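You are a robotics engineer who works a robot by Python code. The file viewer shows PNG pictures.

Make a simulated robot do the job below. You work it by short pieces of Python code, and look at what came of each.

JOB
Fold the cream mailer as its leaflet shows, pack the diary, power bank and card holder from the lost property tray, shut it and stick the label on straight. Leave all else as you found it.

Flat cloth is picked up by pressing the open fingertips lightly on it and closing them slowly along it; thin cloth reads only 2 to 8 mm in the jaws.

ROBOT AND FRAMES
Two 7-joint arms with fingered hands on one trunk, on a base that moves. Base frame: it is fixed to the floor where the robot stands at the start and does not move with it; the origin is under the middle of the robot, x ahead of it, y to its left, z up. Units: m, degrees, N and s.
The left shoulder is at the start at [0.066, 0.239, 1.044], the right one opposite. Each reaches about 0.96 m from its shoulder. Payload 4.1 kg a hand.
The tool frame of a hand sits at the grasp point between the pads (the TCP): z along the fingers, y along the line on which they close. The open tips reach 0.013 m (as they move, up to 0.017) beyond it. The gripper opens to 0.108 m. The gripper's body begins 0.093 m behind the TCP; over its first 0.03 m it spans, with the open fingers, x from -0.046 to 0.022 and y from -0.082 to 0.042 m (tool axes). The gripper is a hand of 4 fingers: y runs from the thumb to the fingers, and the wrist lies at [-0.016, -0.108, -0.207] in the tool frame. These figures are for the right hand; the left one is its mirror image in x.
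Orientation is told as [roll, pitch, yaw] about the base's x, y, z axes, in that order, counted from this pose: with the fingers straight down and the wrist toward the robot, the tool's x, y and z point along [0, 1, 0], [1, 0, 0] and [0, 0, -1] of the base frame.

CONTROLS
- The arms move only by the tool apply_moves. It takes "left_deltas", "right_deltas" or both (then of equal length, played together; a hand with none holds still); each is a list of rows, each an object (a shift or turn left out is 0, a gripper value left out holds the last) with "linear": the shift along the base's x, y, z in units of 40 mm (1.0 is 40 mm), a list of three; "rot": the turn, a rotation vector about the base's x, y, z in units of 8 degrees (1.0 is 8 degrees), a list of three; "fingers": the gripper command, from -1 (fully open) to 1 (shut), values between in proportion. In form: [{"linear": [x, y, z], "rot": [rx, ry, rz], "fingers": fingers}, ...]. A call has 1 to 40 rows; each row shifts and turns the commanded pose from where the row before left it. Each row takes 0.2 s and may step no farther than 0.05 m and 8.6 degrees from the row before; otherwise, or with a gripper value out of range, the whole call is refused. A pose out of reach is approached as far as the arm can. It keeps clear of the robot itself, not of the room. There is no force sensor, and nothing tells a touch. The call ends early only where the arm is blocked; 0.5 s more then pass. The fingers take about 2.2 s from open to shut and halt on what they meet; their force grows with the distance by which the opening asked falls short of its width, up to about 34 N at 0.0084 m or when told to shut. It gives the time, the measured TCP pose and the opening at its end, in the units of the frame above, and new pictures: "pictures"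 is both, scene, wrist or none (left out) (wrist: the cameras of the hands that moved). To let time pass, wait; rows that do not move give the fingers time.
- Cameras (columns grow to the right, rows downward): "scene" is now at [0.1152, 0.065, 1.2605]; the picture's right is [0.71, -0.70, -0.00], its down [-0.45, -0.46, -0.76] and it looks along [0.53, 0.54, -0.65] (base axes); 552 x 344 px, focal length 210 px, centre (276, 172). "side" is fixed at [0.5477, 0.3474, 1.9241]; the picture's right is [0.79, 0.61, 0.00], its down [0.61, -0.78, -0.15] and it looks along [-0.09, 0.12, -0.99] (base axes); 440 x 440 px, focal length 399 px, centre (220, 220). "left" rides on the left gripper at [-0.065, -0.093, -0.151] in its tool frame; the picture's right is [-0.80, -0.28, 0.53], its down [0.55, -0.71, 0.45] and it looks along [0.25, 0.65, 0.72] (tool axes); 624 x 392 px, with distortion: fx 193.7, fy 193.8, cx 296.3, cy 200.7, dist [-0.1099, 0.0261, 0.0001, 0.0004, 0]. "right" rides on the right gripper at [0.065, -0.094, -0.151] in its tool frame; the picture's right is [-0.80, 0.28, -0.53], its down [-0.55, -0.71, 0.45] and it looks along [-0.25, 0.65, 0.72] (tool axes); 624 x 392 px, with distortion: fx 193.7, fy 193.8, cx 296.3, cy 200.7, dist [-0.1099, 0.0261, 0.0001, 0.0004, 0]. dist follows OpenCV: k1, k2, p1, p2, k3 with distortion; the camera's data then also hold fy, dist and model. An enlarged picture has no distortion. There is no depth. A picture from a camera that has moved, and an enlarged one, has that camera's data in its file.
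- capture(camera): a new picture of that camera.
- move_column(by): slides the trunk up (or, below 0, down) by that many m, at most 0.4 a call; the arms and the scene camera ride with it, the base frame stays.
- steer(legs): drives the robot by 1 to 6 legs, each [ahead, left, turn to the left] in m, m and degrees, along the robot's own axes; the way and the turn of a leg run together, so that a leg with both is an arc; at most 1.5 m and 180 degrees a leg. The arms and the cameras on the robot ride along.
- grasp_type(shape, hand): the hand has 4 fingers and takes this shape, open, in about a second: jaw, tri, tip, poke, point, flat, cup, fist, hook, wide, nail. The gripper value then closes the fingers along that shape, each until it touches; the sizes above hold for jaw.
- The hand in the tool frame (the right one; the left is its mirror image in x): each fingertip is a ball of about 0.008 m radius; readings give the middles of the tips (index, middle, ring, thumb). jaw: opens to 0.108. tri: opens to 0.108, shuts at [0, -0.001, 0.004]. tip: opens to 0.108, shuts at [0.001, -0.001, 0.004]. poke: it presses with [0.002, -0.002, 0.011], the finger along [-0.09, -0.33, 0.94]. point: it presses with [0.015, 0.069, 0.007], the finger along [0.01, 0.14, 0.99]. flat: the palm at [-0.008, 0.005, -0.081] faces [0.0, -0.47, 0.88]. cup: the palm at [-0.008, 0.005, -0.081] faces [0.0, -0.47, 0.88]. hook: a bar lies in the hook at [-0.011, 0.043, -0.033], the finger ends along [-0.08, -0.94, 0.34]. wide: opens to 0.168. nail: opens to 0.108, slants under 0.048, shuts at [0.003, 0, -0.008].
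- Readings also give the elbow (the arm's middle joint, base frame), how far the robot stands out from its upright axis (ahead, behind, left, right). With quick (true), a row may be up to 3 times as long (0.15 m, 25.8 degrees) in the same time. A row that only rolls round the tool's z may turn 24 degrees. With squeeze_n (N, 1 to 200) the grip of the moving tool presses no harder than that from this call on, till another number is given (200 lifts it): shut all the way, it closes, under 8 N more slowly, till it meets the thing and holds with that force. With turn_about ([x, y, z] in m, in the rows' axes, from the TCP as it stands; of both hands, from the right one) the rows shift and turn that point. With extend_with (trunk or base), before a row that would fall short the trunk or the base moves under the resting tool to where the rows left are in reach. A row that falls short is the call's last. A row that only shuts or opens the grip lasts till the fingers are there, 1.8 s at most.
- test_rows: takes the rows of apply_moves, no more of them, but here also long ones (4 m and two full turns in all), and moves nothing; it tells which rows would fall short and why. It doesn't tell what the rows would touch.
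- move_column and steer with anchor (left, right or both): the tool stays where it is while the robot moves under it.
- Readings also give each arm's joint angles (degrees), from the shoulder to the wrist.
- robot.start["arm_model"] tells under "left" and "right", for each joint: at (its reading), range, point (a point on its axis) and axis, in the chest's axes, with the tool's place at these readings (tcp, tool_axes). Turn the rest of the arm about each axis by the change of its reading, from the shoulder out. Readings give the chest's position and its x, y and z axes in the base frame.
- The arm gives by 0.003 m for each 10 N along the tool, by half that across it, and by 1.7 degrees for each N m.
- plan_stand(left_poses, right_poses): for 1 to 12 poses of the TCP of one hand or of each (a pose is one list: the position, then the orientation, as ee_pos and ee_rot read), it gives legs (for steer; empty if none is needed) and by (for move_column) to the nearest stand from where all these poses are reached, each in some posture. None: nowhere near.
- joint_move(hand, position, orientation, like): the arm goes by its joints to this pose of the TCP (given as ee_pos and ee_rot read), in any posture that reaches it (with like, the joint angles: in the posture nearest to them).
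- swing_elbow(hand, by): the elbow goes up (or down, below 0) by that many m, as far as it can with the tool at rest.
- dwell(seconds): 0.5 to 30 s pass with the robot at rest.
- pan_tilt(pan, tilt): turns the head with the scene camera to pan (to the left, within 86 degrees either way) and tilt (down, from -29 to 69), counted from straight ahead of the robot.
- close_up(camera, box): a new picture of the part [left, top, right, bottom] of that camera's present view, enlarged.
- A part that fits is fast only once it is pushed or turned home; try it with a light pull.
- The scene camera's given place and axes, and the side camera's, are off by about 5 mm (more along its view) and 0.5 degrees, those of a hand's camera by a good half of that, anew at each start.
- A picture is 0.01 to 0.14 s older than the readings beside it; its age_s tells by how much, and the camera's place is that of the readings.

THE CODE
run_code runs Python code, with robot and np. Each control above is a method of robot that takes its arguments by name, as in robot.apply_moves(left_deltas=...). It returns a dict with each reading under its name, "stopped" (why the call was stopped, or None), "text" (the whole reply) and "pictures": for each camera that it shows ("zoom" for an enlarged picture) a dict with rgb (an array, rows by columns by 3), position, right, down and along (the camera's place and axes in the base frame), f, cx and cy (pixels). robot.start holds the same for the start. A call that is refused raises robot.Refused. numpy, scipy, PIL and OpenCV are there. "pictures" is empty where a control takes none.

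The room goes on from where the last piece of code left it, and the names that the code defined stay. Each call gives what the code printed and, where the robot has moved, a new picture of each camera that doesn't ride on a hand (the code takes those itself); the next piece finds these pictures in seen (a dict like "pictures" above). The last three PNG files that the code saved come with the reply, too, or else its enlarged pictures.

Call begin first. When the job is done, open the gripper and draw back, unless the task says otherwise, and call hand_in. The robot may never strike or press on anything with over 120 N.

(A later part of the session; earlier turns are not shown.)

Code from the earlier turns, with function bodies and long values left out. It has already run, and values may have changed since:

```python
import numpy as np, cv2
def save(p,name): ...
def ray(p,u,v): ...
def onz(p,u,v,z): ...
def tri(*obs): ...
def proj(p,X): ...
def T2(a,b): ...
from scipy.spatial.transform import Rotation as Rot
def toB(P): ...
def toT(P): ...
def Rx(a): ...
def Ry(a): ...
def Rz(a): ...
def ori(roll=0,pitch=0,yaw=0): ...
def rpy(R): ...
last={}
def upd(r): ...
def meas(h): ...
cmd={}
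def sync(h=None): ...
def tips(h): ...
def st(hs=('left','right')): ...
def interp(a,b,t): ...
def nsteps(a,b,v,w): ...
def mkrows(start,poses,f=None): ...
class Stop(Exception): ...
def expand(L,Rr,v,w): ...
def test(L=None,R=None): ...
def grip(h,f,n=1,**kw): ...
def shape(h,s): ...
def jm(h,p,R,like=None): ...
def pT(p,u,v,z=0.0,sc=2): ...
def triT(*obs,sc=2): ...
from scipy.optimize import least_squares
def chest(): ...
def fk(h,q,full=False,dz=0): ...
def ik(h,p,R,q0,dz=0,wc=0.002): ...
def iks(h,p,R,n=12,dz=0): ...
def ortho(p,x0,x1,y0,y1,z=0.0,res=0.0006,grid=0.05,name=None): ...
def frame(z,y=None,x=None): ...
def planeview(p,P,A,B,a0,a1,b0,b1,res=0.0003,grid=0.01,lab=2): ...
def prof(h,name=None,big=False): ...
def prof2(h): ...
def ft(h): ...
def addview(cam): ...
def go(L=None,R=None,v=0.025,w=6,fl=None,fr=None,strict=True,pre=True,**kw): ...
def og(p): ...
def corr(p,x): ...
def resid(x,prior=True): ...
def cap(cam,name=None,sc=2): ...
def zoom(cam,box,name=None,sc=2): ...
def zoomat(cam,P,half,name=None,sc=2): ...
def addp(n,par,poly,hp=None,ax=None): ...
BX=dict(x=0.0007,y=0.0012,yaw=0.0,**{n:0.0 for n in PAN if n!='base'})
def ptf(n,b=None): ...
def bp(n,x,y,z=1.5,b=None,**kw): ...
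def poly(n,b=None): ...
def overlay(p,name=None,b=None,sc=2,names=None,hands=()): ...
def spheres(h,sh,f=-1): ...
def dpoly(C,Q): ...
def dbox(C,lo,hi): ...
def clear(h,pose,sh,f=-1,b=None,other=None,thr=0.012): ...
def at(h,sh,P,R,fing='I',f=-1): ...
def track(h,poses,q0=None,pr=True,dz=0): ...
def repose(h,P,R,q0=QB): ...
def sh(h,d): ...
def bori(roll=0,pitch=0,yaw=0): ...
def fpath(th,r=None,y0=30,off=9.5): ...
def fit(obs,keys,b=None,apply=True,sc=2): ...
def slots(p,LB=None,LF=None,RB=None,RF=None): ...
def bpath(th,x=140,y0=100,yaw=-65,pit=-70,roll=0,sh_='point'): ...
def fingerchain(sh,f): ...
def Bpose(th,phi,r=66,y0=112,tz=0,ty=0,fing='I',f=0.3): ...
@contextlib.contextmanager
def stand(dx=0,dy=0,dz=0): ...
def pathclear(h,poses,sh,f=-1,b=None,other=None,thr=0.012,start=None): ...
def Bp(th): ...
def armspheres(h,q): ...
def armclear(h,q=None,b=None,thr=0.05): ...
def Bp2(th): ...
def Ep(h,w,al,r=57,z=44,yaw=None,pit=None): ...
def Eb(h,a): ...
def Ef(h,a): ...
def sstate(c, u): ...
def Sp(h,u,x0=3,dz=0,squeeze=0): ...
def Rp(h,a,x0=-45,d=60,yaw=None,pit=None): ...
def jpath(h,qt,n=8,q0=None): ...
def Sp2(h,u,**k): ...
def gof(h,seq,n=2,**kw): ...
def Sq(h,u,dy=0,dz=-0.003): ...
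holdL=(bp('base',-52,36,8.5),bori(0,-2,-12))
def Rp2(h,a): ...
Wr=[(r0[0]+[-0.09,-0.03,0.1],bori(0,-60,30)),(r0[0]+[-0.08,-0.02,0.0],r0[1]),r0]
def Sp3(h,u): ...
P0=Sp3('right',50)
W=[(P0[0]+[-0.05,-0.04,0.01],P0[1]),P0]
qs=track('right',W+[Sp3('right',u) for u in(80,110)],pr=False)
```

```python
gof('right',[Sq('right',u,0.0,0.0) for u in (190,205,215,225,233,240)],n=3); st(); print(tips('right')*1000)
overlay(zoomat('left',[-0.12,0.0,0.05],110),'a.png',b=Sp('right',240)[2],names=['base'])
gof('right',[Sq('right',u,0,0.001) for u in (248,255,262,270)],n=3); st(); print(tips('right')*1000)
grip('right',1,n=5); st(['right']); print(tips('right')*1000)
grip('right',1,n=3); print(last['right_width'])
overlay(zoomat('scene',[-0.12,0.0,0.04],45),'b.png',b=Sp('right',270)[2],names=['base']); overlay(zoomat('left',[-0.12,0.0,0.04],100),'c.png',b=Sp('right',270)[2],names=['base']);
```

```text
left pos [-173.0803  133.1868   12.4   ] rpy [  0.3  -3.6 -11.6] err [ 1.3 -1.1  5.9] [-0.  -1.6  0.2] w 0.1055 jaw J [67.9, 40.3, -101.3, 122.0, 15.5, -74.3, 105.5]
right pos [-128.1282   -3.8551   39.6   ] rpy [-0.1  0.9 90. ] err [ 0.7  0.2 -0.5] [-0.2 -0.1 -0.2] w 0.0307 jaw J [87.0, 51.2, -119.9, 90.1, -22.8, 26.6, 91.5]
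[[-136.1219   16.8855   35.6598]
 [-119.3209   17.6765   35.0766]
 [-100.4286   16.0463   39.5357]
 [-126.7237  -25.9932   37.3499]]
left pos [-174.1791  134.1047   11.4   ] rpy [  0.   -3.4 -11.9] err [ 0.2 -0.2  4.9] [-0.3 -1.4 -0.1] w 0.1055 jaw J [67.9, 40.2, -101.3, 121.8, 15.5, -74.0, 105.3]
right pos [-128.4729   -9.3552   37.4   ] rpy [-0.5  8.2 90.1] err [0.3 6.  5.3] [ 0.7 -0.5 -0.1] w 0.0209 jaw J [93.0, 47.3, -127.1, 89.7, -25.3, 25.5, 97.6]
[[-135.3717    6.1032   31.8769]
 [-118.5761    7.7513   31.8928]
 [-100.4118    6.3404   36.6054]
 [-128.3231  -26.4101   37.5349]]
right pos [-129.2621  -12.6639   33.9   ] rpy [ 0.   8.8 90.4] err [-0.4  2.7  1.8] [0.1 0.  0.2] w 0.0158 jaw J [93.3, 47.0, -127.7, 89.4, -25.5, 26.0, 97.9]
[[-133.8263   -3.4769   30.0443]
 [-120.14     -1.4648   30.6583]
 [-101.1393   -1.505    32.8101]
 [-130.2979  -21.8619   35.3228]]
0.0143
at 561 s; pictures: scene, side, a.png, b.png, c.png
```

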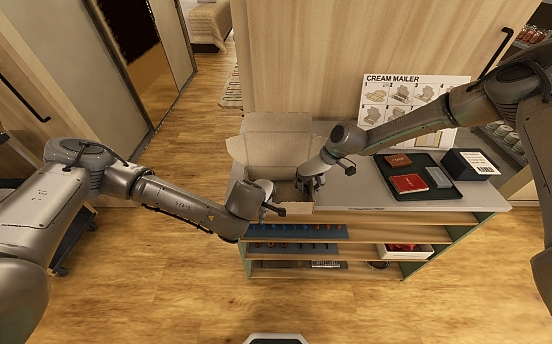

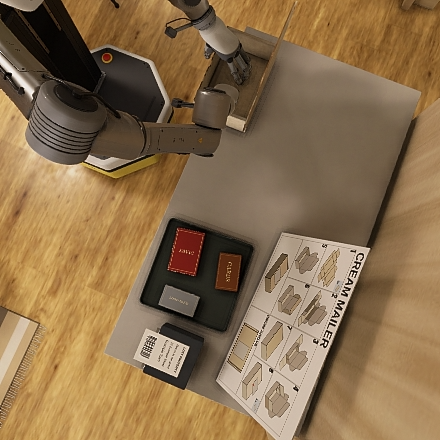

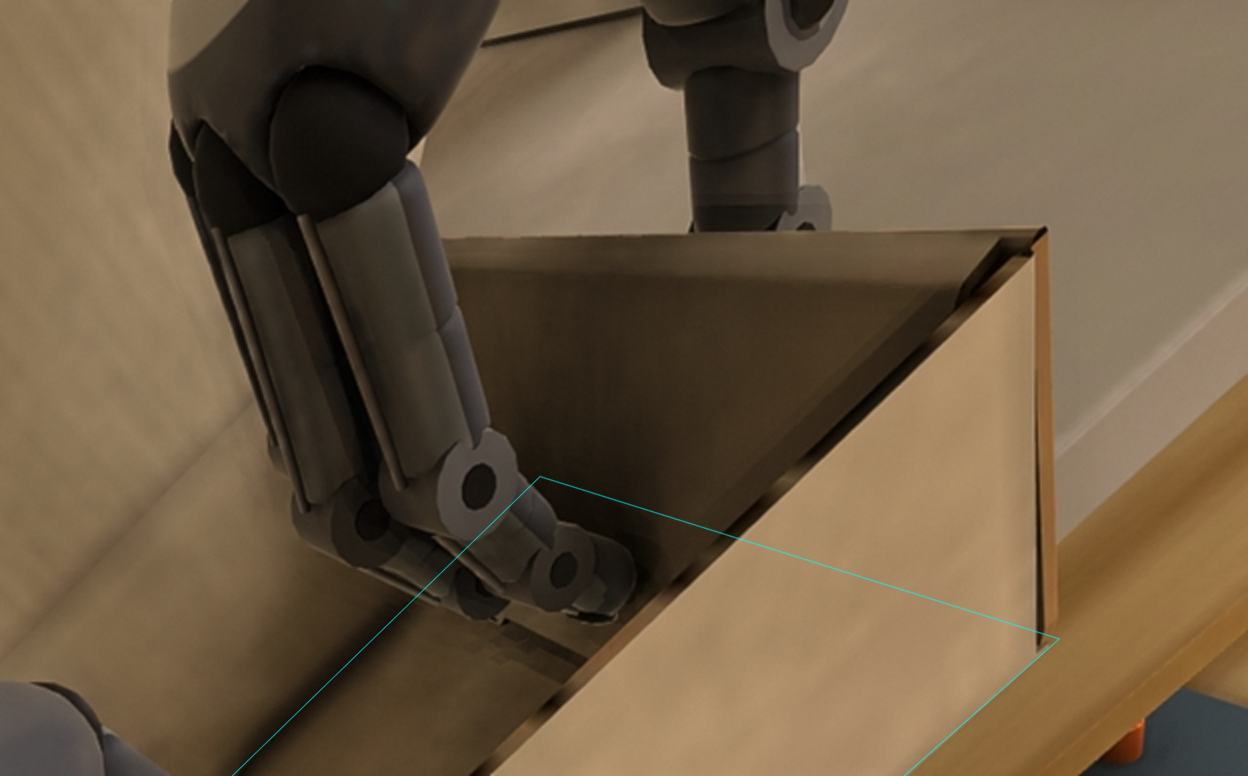

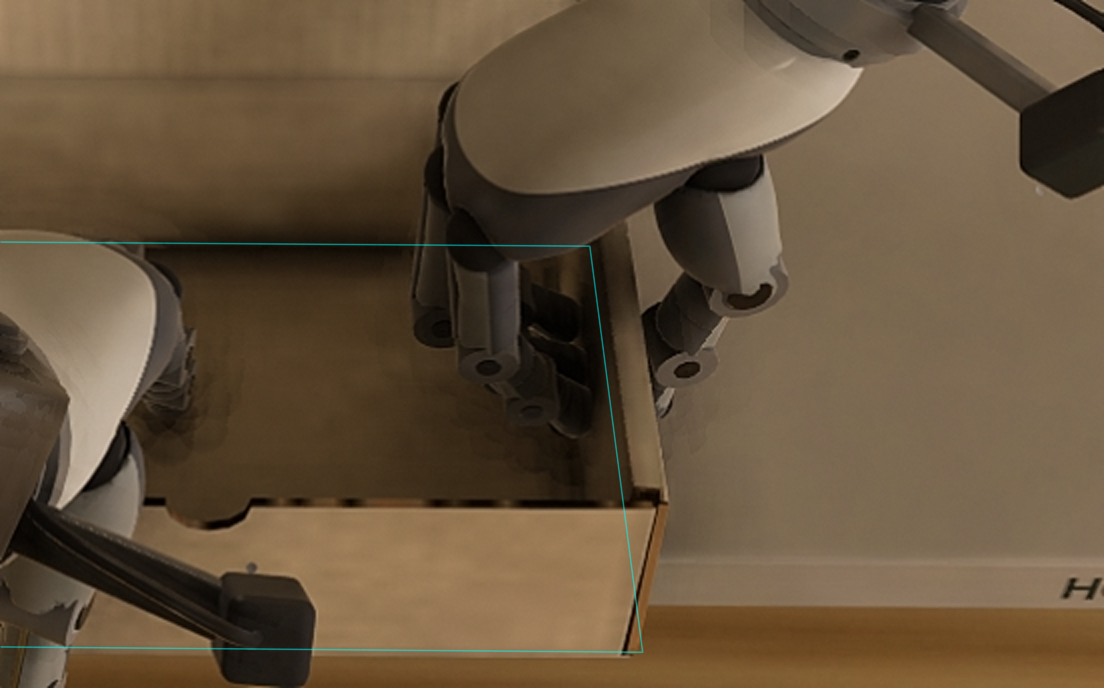

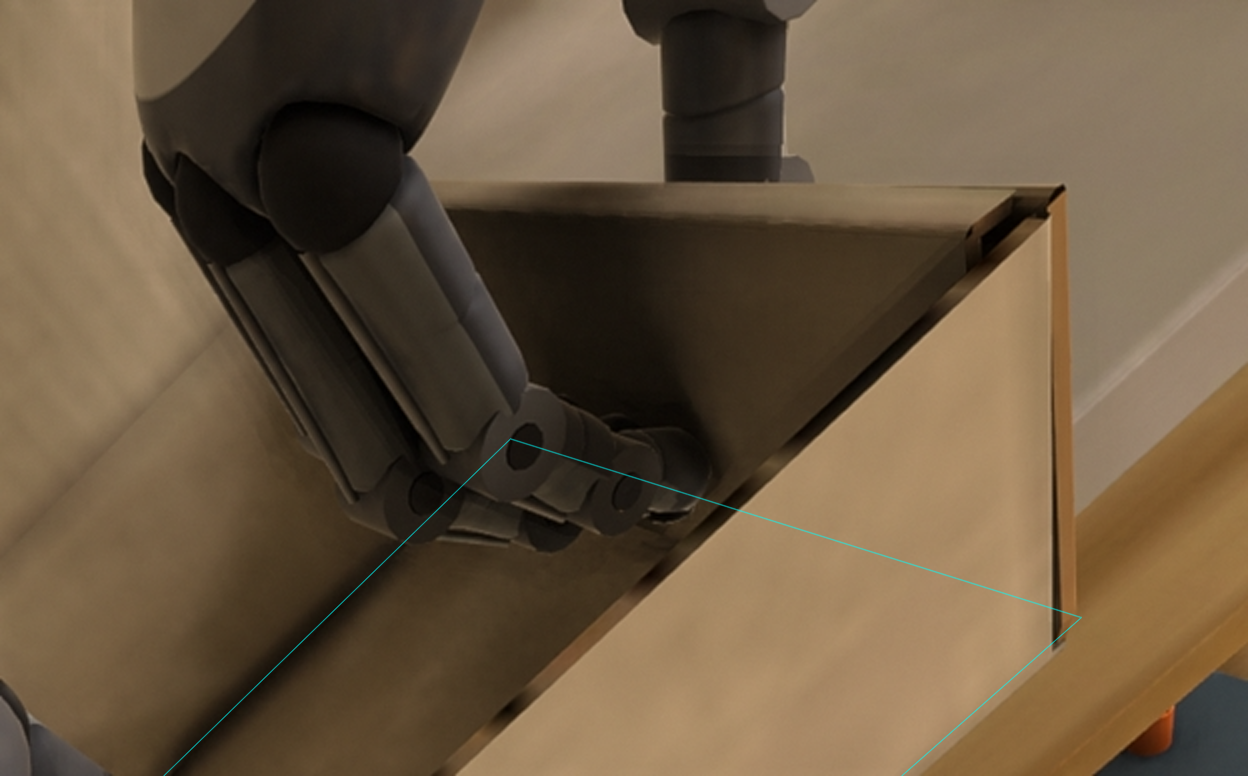

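```python
go(R=sh('right',[0,0.003,0.002]),v=0.003); grip('right',1,n=3); print(last['right_width'])
grip('right',0.45,n=2); zoomat('left',[-0.12,0.0,0.04],100,'a.png')
grip('right',0.1); go(R=sh('right',[0,0,0.075]),v=0.012); go(R=(cmd['right'][0]+[-0.05,-0.13,0.04],bori(0,-10,70)))
BX.update(sR=90,pR=90,iR=90)
p2=zoomat('left',[-0.11,0.0,0.03],90,'b.png'); p1=zoomat('scene',[-0.12,0.03,0.03],45,'c.png')
```

```text
0.0123
at 571 s; pictures: scene, side, a.png, b.png, c.png
```

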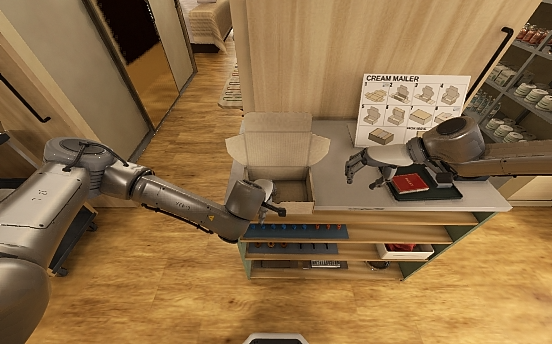

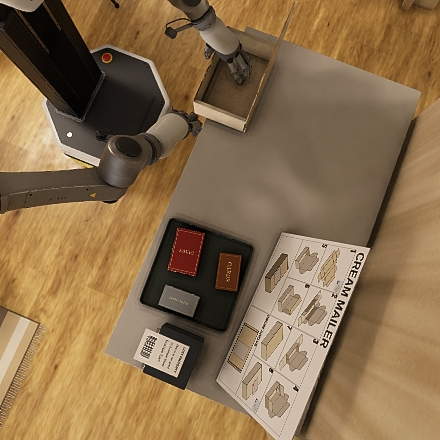

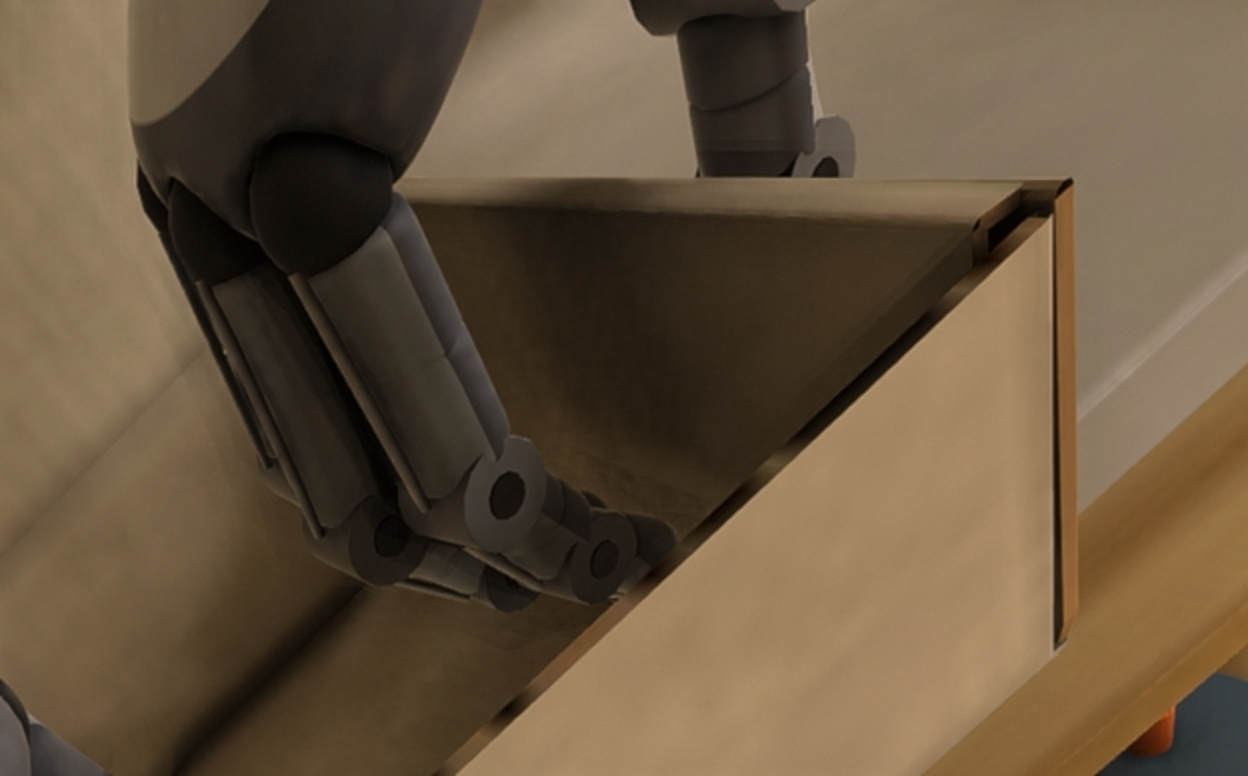

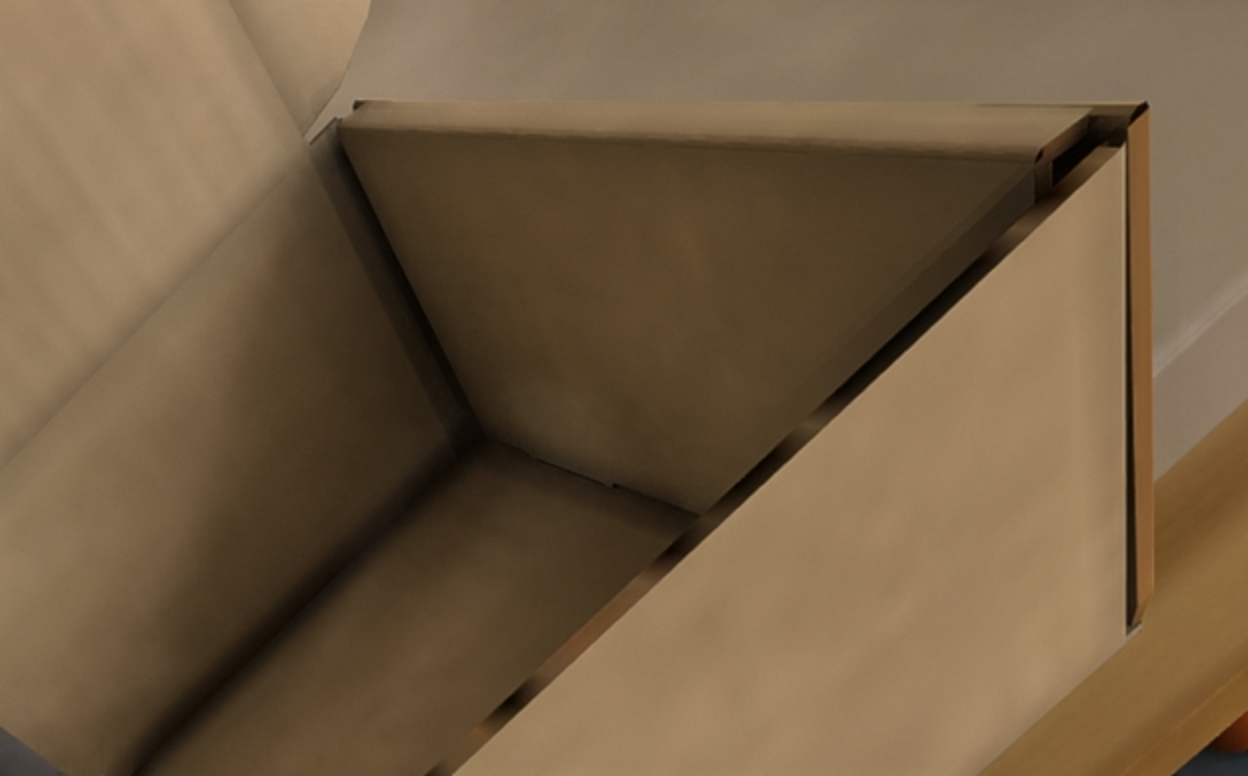

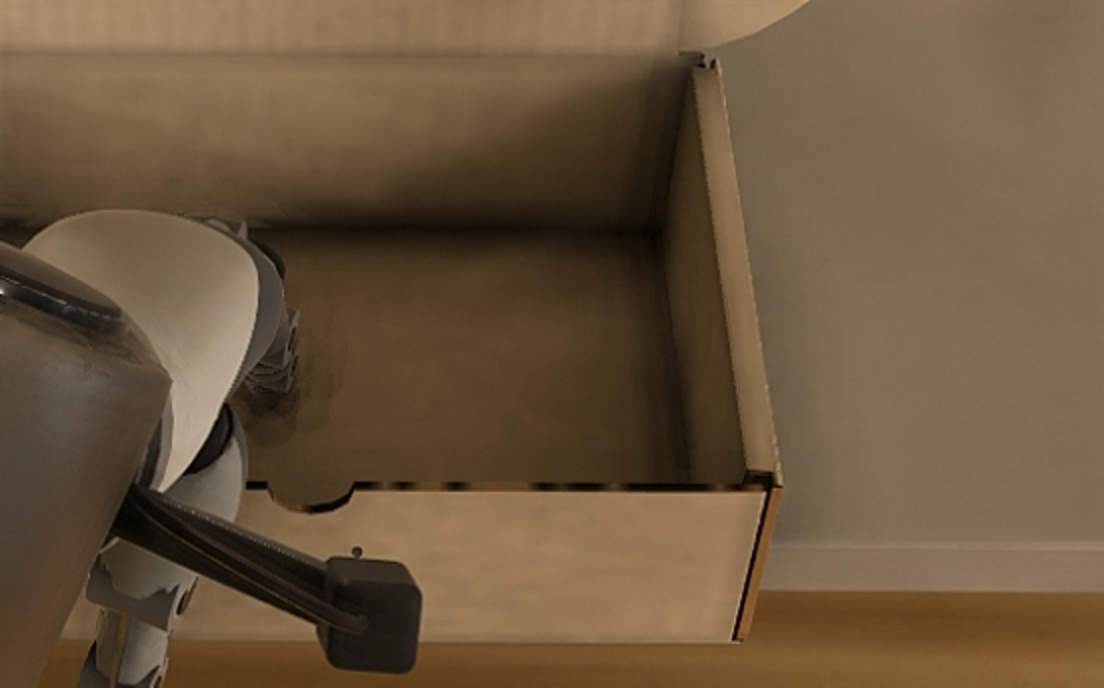

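```python
go(L=sh('left',[0,0,0.04]),v=0.01)
p1=zoomat('scene',[-0.12,0.1,0.03],70); overlay(p1,'a.png')
gL=(bp('base',-75,28,48),bori(0,0,0)); print(pathclear('left',[gL],'jaw',-1))
go(L=gL,v=0.01); grip('left',1,n=3,squeeze_n=10); print(last['left_width'],tips('left')*1000)
go(L=sh('left',[0.075,0,0.001]),v=0.008); go(L=sh('left',[0,-0.06,0]),v=0.008); go(L=sh('left',[0,0,-0.001]))
grip('left',0.2,squeeze_n=200); go(L=sh('left',[0,0,0.07]),v=0.012); go(L=([-0.16,0.32,0.22],bori(0,-5,-40)))
BX.update(x=-0.048,y=0.04)
p1=zoomat('scene',[-0.05,0.04,0.07],80); overlay(p1,'b.png'); p3=zoomat('side',[-0.05,0.04,0.03],80); overlay(p3,'c.png');
```

```text
{}
0.0324 [[-144.3094  118.6524   41.4867]
 [-192.1399  136.066    43.2173]
 [-168.771   153.8981   48.2483]
 [-205.2203  124.8399   45.0977]]
at 594 s; pictures: scene, side, a.png, b.png, c.png
```

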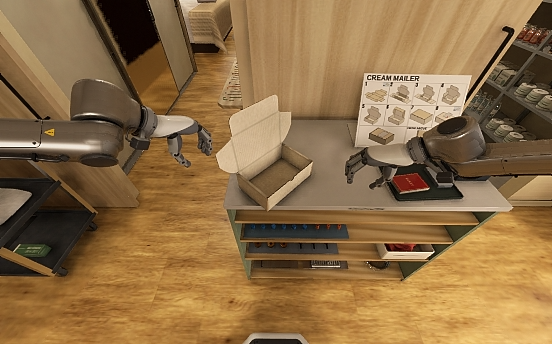

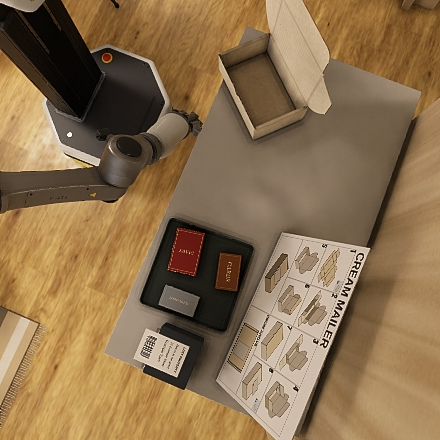

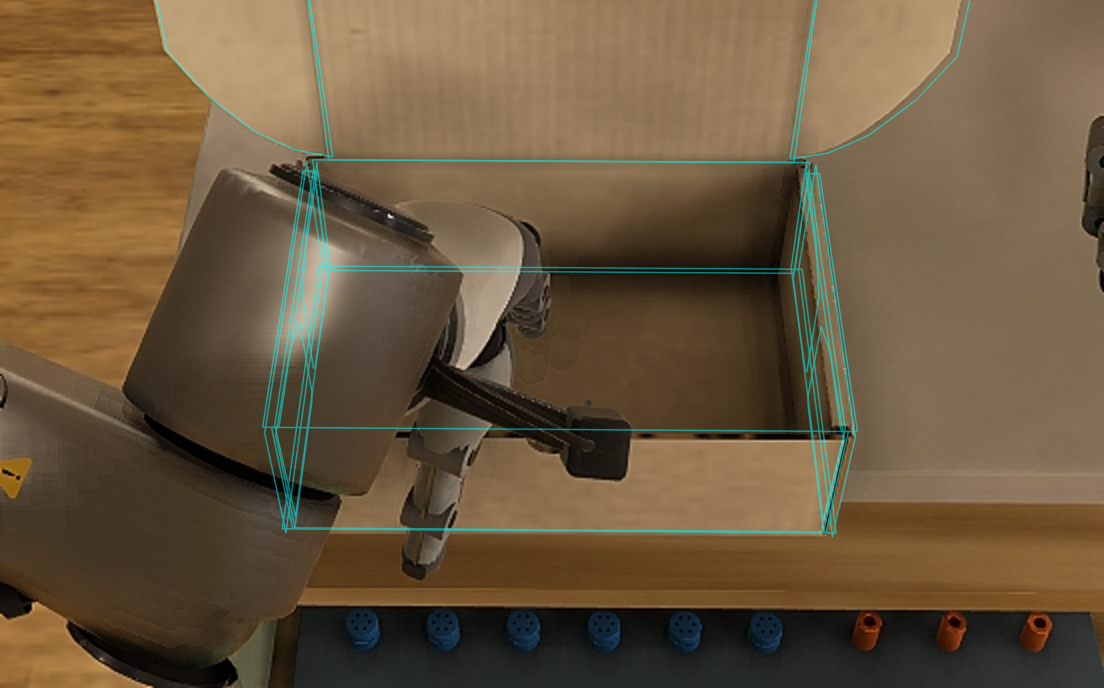

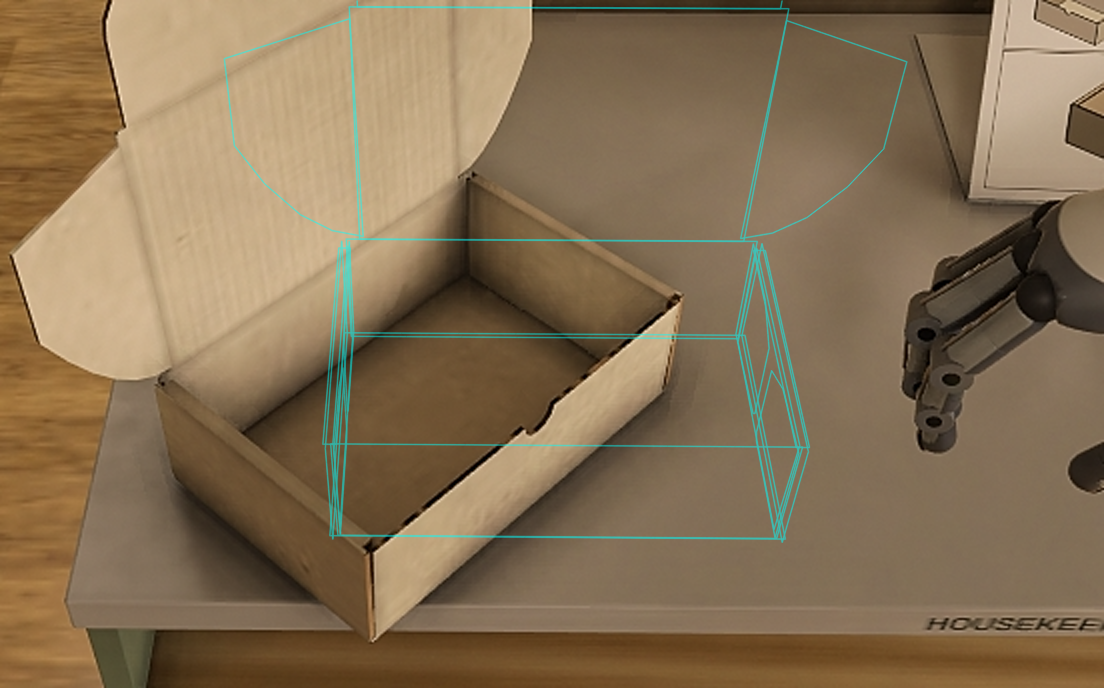

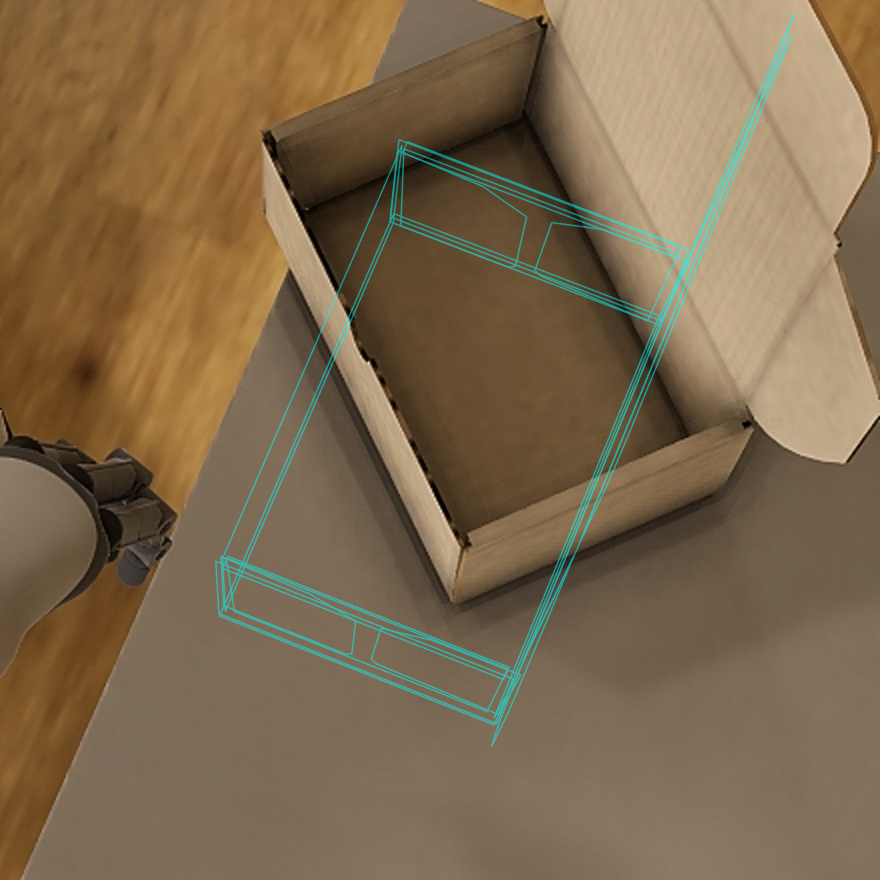

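```python
def tops(p,FL=None,FR=None,BL=None,BR=None):
    return [(p,*uv,'base',x,y,74.5) for uv,(x,y) in zip((FL,FR,BL,BR),((-76,119),(-76,-119),(76,119),(76,-119))) if uv]
fit(tops(p1,(371,550),(682,297),(160,383),(476,173))+tops(p3,(264,132),(462,547),(542,17),(752,425)),['x','y','yaw'],b=dict(BX,yaw=45,y=0.12))
overlay(p1,'b.png'); overlay(p3,'c.png'); print(ft('left'),last['left_width'])
```

```text
{'x': -0.0495, 'y': 0.1082, 'yaw': 46.8197} res [-5.7  4.4  1.5 -1.9 -4.8  2.  -0.8 -1.5 -3.1 -0.5  3.6  7.6 -0.9 -1.9  0.5  5.8]
[[ -8.6  30.3   4.1]
 [  9.5  29.5   4.2]
 [ 27.3  29.7   0. ]
 [  2.1 -30.    3.6]] 0.0448
at 594 s; pictures: b.png, c.png
```

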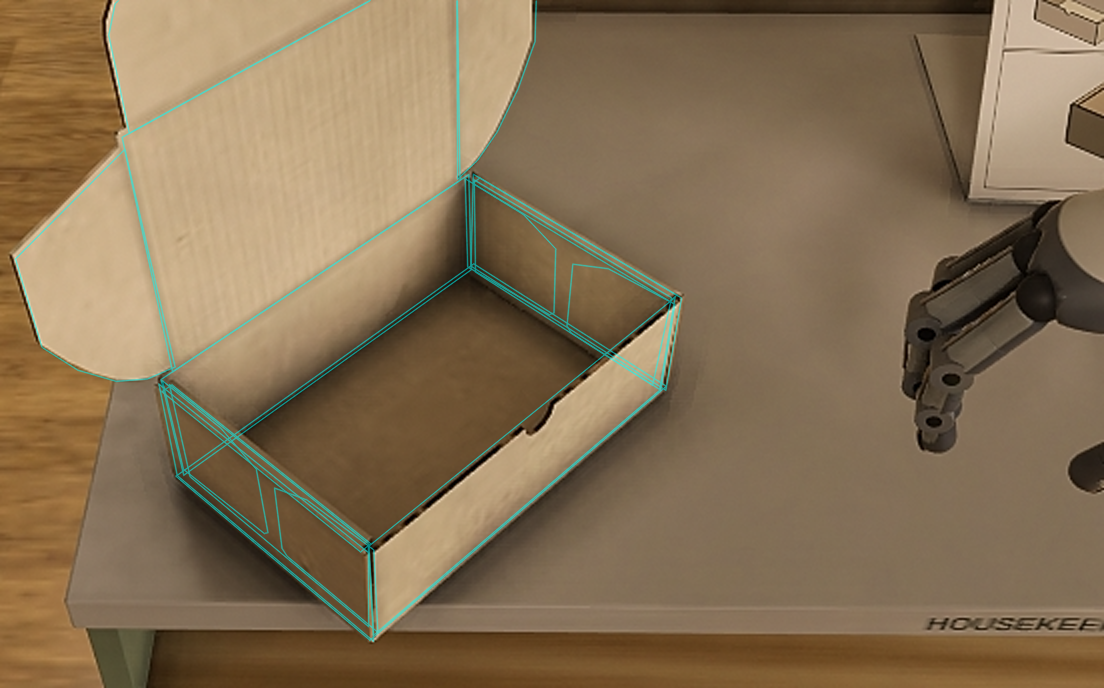

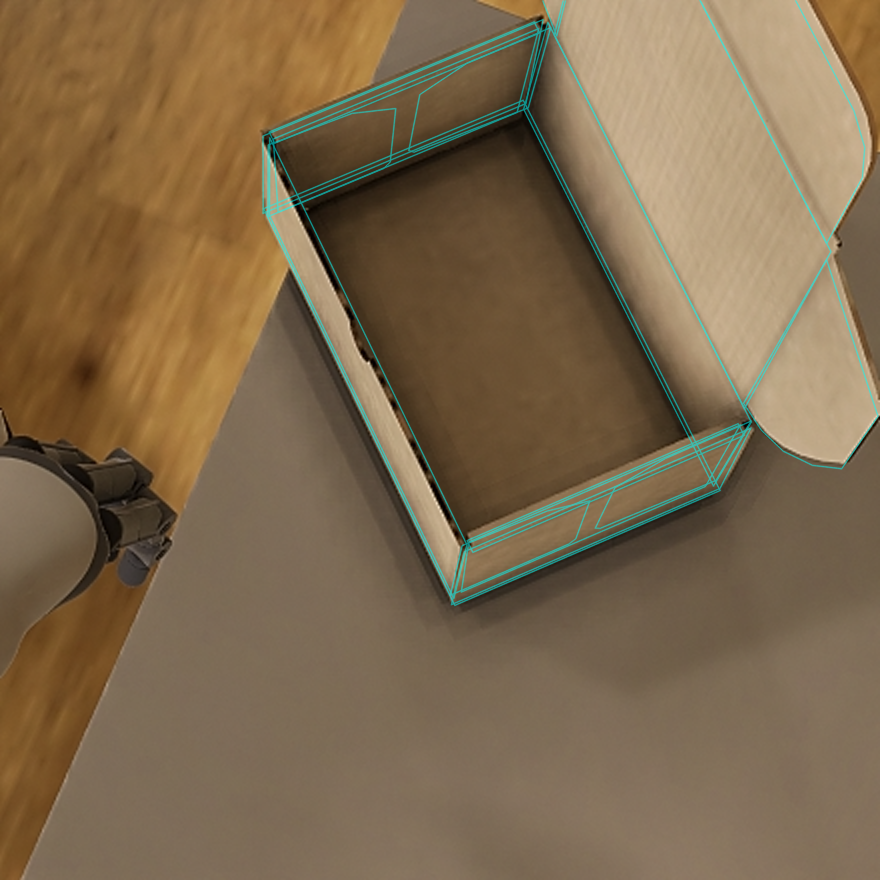

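```python
gL=(bp('base',-3,115,46),bori(0,0,-90))
W=[(gL[0]+[0,0,0.09],gL[1]),gL]
print(pathclear('left',W,'jaw',0.2)); go(L=W[0]); go(L=gL,v=0.012)
grip('left',1,n=4,squeeze_n=20); st(['left']); print(ft('left'))
overlay(zoomat('scene',[-0.05,0.1,0.07],80),'b.png');
```

```text
{'dL': ('R3', -6, 0), 'lid': ('R2', 12, 0)}
STOPPED stopped in row 6 (left hand): the arm was blocked; the commanded pose is now the measured one []
left pos [-129.2811  182.2717  114.2   ] rpy [  2.5  -4.1 -42.8] err [0. 0. 0.] [0. 0. 0.] w 0.0459 jaw J [73.2, 58.4, -90.5, 125.1, 35.1, -45.8, 61.9]
right pos [-181.637  -143.4352  146.7   ] rpy [ -0.3 -10.   70.2] err [0. 0. 0.] [0. 0. 0.] w 0.048 jaw J [86.5, 84.7, -117.0, 112.0, -17.8, 22.2, 88.8]
Traceback (most recent call last):
  File "code100", line 3, in <module>
    print(pathclear('left',W,'jaw',0.2)); go(L=W[0]); go(L=gL,v=0.012)
                                                      ~~^^^^^^^^^^^^^^
  File "code23", line 13, in go
    if strict: raise Stop(r['stopped'])
               ^^^^^^^^^^^^^^^^^^^^^^^^
Stop: stopped in row 6 (left hand): the arm was blocked; the commanded pose is now the measured one
at 598 s; pictures: scene, side
```

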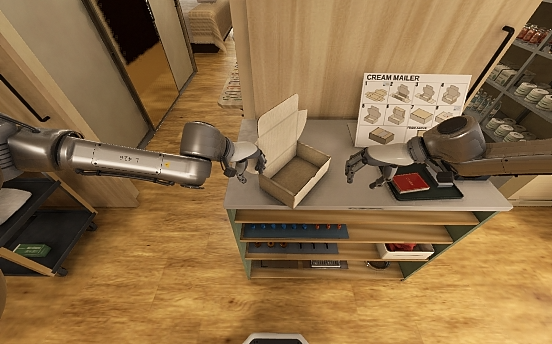

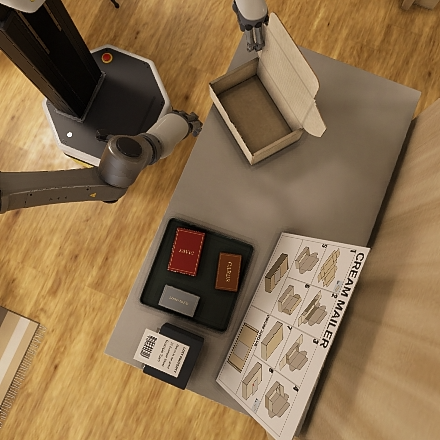

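```python
p1=zoomat('scene',[-0.05,0.08,0.09],80,'a.png'); p3=zoomat('side',[-0.04,0.07,0.08],90,'b.png'); pL=cap('left','c.png'); print(tips('left')*1000)
```

```text
[[-112.5876  155.3472  111.9066]
 [-100.0421  168.8013  112.4153]
 [ -87.867   180.5608  117.4375]
 [-150.0531  205.2133  109.2994]]
at 598 s; pictures: a.png, b.png, c.png
```

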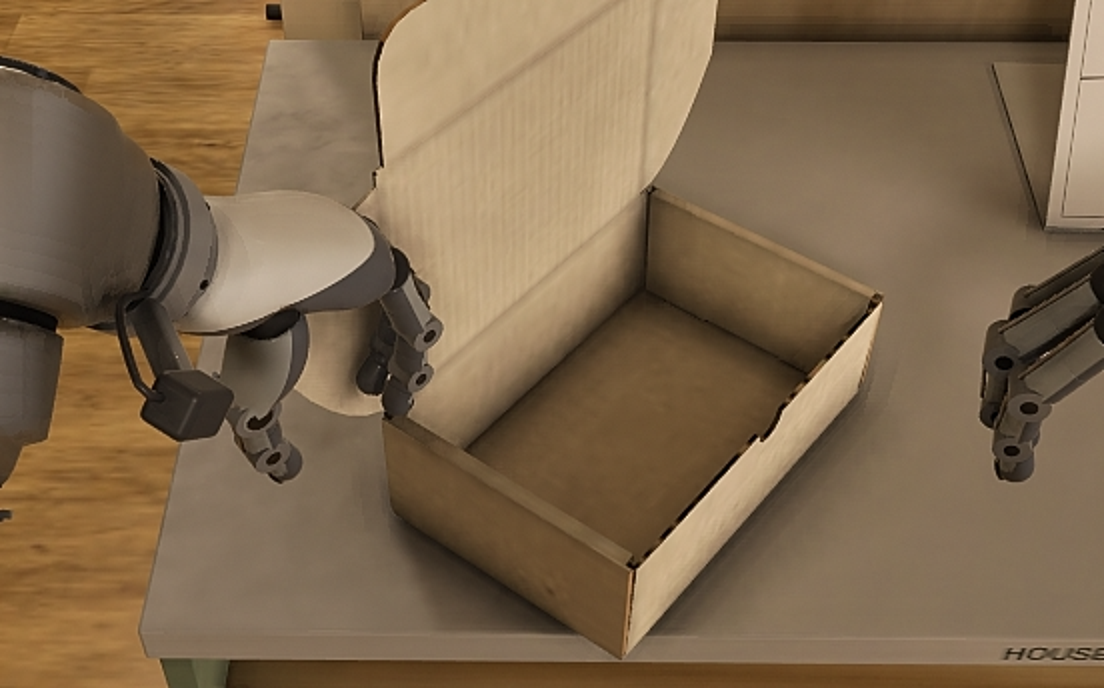

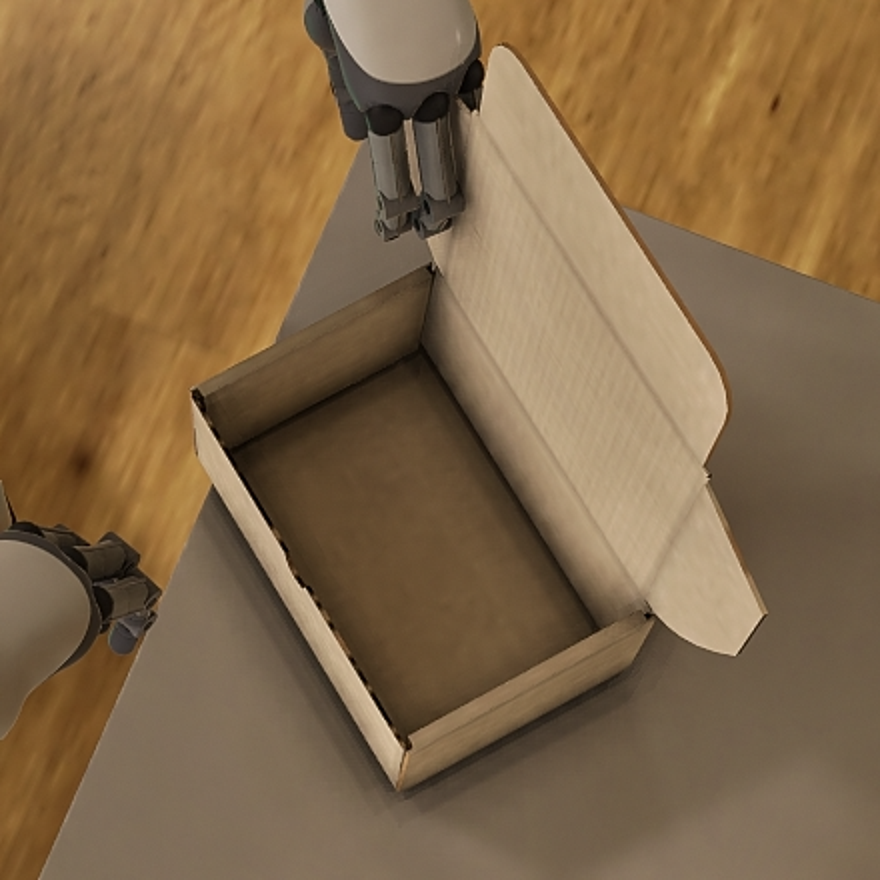

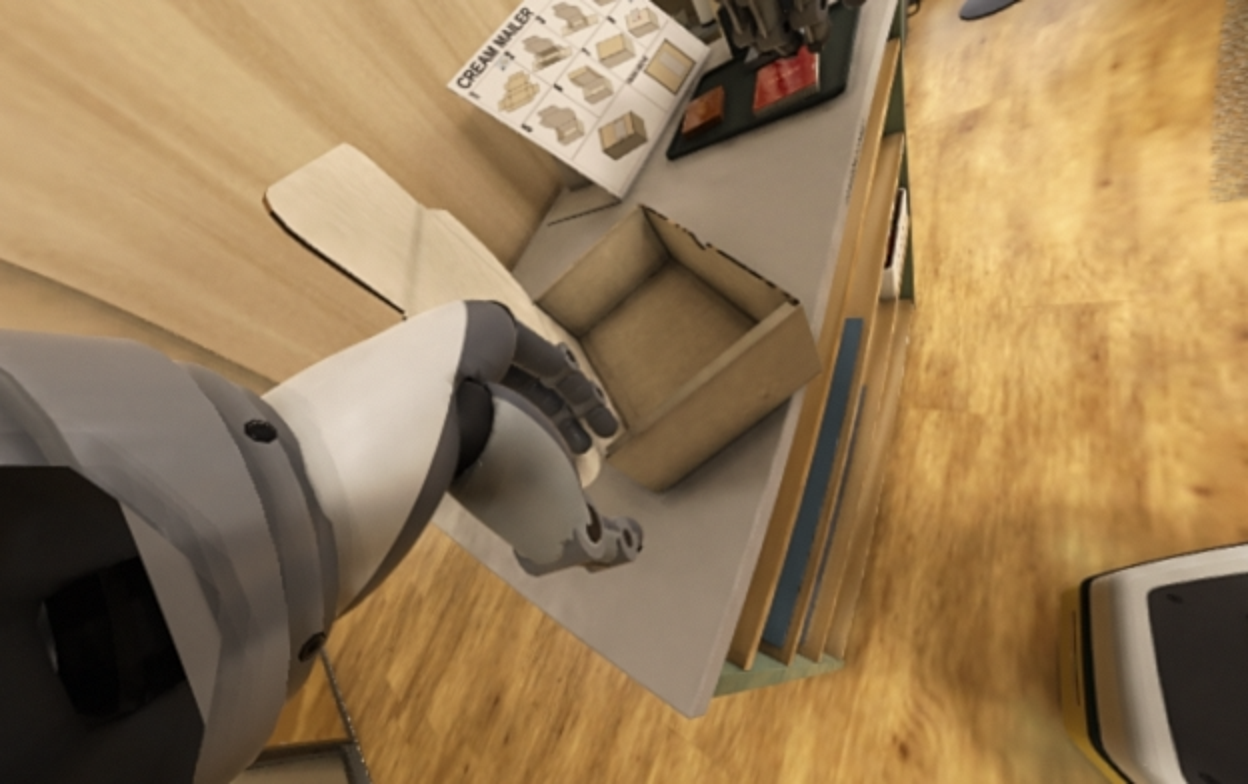

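```python
fit(tops(p1,(631,569),(882,296),(385,417),(652,187))+tops(p3,(194,392),(406,748),(435,266),(653,612)),['x','y','yaw'])
go(L=sh('left',[-0.012,-0.012,0.02]),v=0.008)
go(L=sh('left',[-0.04,-0.02,0.02]),v=0.012)
go(L=([-0.24,0.22,0.18],ori(0,0,-40)),v=0.02)
FS={'left':0.2,'right':0.1}
_grip=grip
def grip(h,f,n=1,**kw):
    FS[h]=f; return _grip(h,f,n,**kw)
_shape=shape
def shape(h,s):
    FS[h]=-1; return _shape(h,s)
def safe(h,W,margin=6,ignore=(),b=None,**kw):
    if isinstance(W,tuple): W=[W]
    W=[(np.array(P[0],float),P[1]) for P in W]; o='left' if h=='right' else 'right'
    c=pathclear(h,W,last[h+'_shape'],FS[h],b=b,other=(o,cmd[o],last[o+'_shape'],FS[o]),thr=0.02)
    bad={k:v for k,v in c.items() if v[1]<margin and k not in ignore}
    if bad: print('UNSAFE',bad); raise Stop('unsafe')
    return go(**{'L' if h=='left' else 'R':W},**kw)
p1=zoomat('scene',[-0.05,0.06,0.1],95); overlay(p1,'a.png'); p3=zoomat('side',[-0.04,0.07,0.08],90); overlay(p3,'b.png'); st()
```

```text
{'x': -0.0392, 'y': 0.0353, 'yaw': 52.1657} res [-2.6  1.6 -0.4 -0.3 -4.6  1.6 -0.8  0.5 -3.5 -2.9  4.4  7.7 -4.2 -4.1  2.3  8.7]
left pos [-237.2672  221.9733  180.9   ] rpy [ -0.3   0.7 -40.2] err [2.7 2.  0.9] [ 0.2  0.7 -0.2] w 0.0457 jaw J [106.3, 69.3, -125.0, 144.3, 28.3, -37.6, 87.0]
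right pos [-178.4724 -142.839   145.7   ] rpy [-0.2 -9.9 70.2] err [ 3.2  0.6 -1. ] [-0.1  0.1  0. ] w 0.048 jaw J [86.4, 84.6, -117.0, 112.0, -17.8, 22.2, 88.7]
at 603 s; pictures: scene, side, a.png, b.png
```

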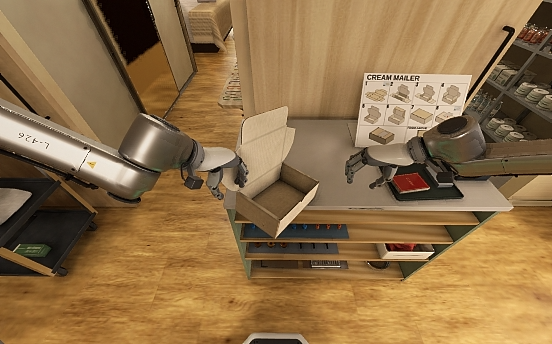

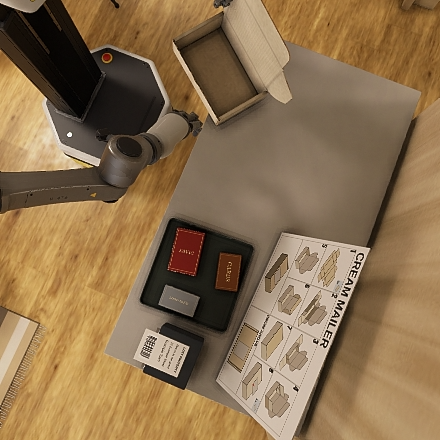

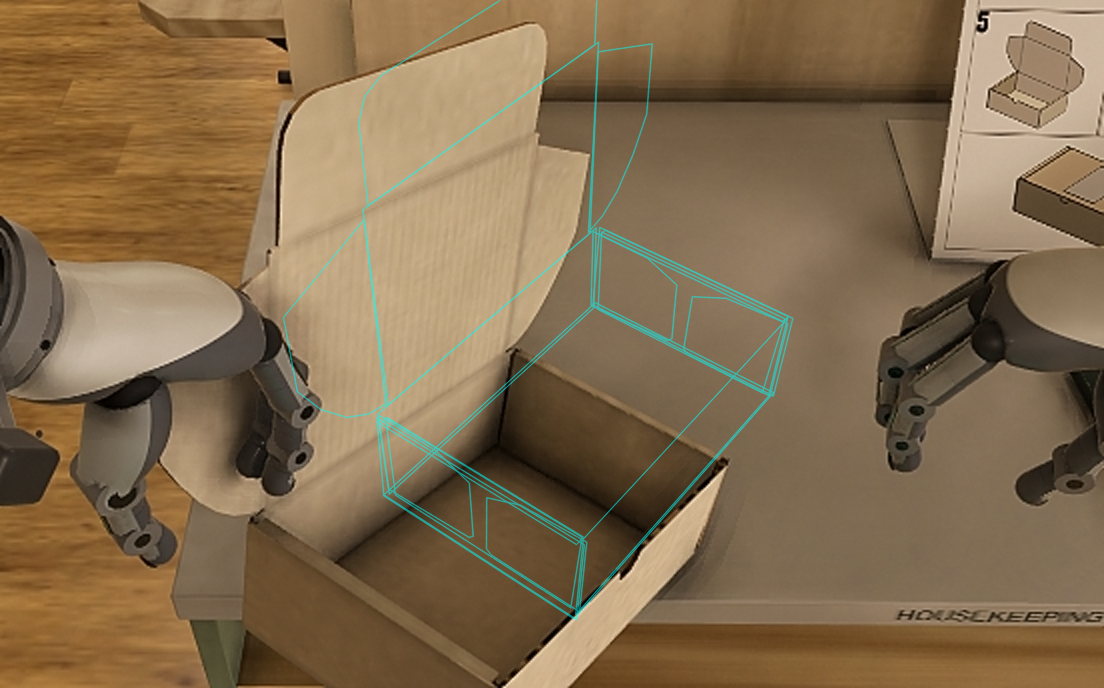

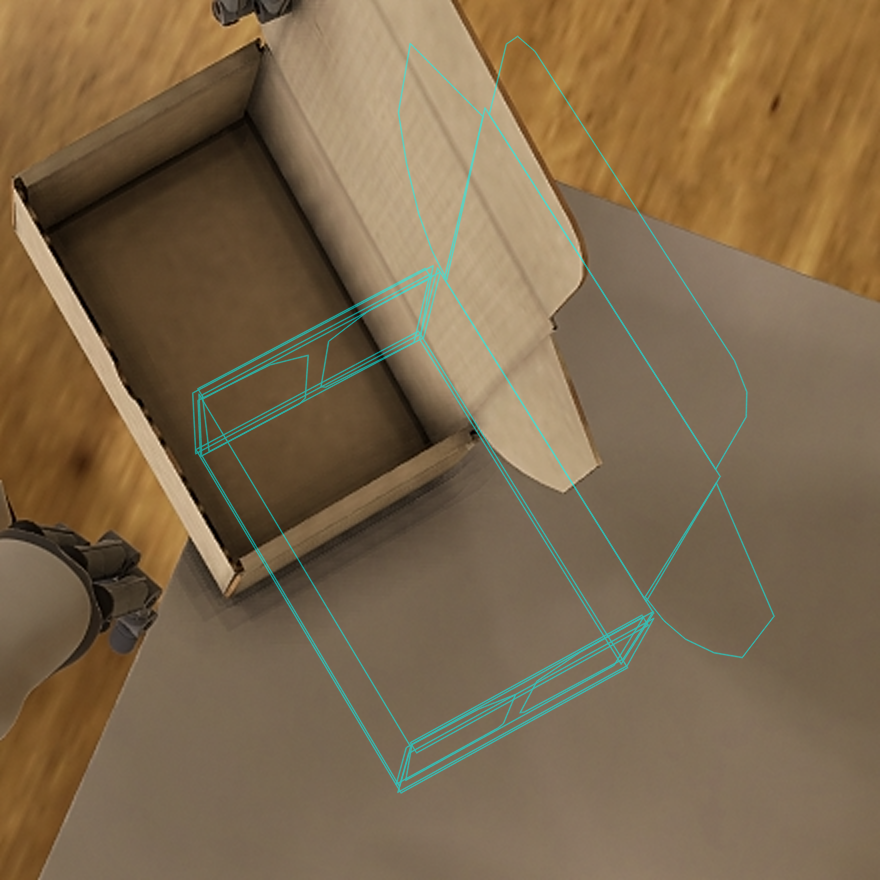

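```python
print(ft('left'))
pL=cap('left','a.png'); pR=zoomat('right',[-0.2,0.2,0.15],130,'b.png'); pS=zoomat('scene',[-0.2,0.2,0.2],45,'c.png')
def fit6(obs,x0=None):
    b=dict(BX,x=0,y=0,yaw=0)
    Q=[bp(n,px,py,pz,b=b) for p,u,v,n,px,py,pz in obs]
    def f(x):
        R=Rot.from_euler('xyz',x[3:],degrees=True).as_matrix()
        return np.concatenate([(proj(o[0],toB(R@q+x[:3]/1000))[0]+.5)*2-.5-[o[1],o[2]] for o,q in zip(obs,Q)])
    s=least_squares(f,[-140,120,20,0,0,50] if x0 is None else x0); print(s.x.round(1),s.fun.round(0))
    R=Rot.from_euler('xyz',s.x[3:],degrees=True).as_matrix(); t=s.x[:3]/1000
    for n,c in (('FL',(-76,120)),('FR',(-76,-120)),('BL',(76,120)),('BR',(76,-120))): print(n,(R@np.array([*c,0])/1000+t)*1000)
    return R,t
R6,t6=fit6(tops(p1,None,(727,461),(254,519),(514,351))+tops(p3,(16,180),(234,565),(262,42),(476,436)))
```

```text
[[ -8.6  30.3   4.1]
 [ 10.2  30.    3.9]
 [ 28.4  31.    0.2]
 [  2.6 -31.1   2.8]]
[-175.8  101.4   28.4   13.8   -1.    53.3] [ 1.  1. -8.  4.  3. -2. -4. -5.  4. 12. -1. -4.  3.  4.]
FL [-314.9836  109.702    55.6502]
FR [-127.4626  -28.7232   -1.5718]
BL [-224.2011  231.5851   58.3051]
BR [-36.6802  93.1599   1.0831]
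at 603 s; pictures: a.png, b.png, c.png
```

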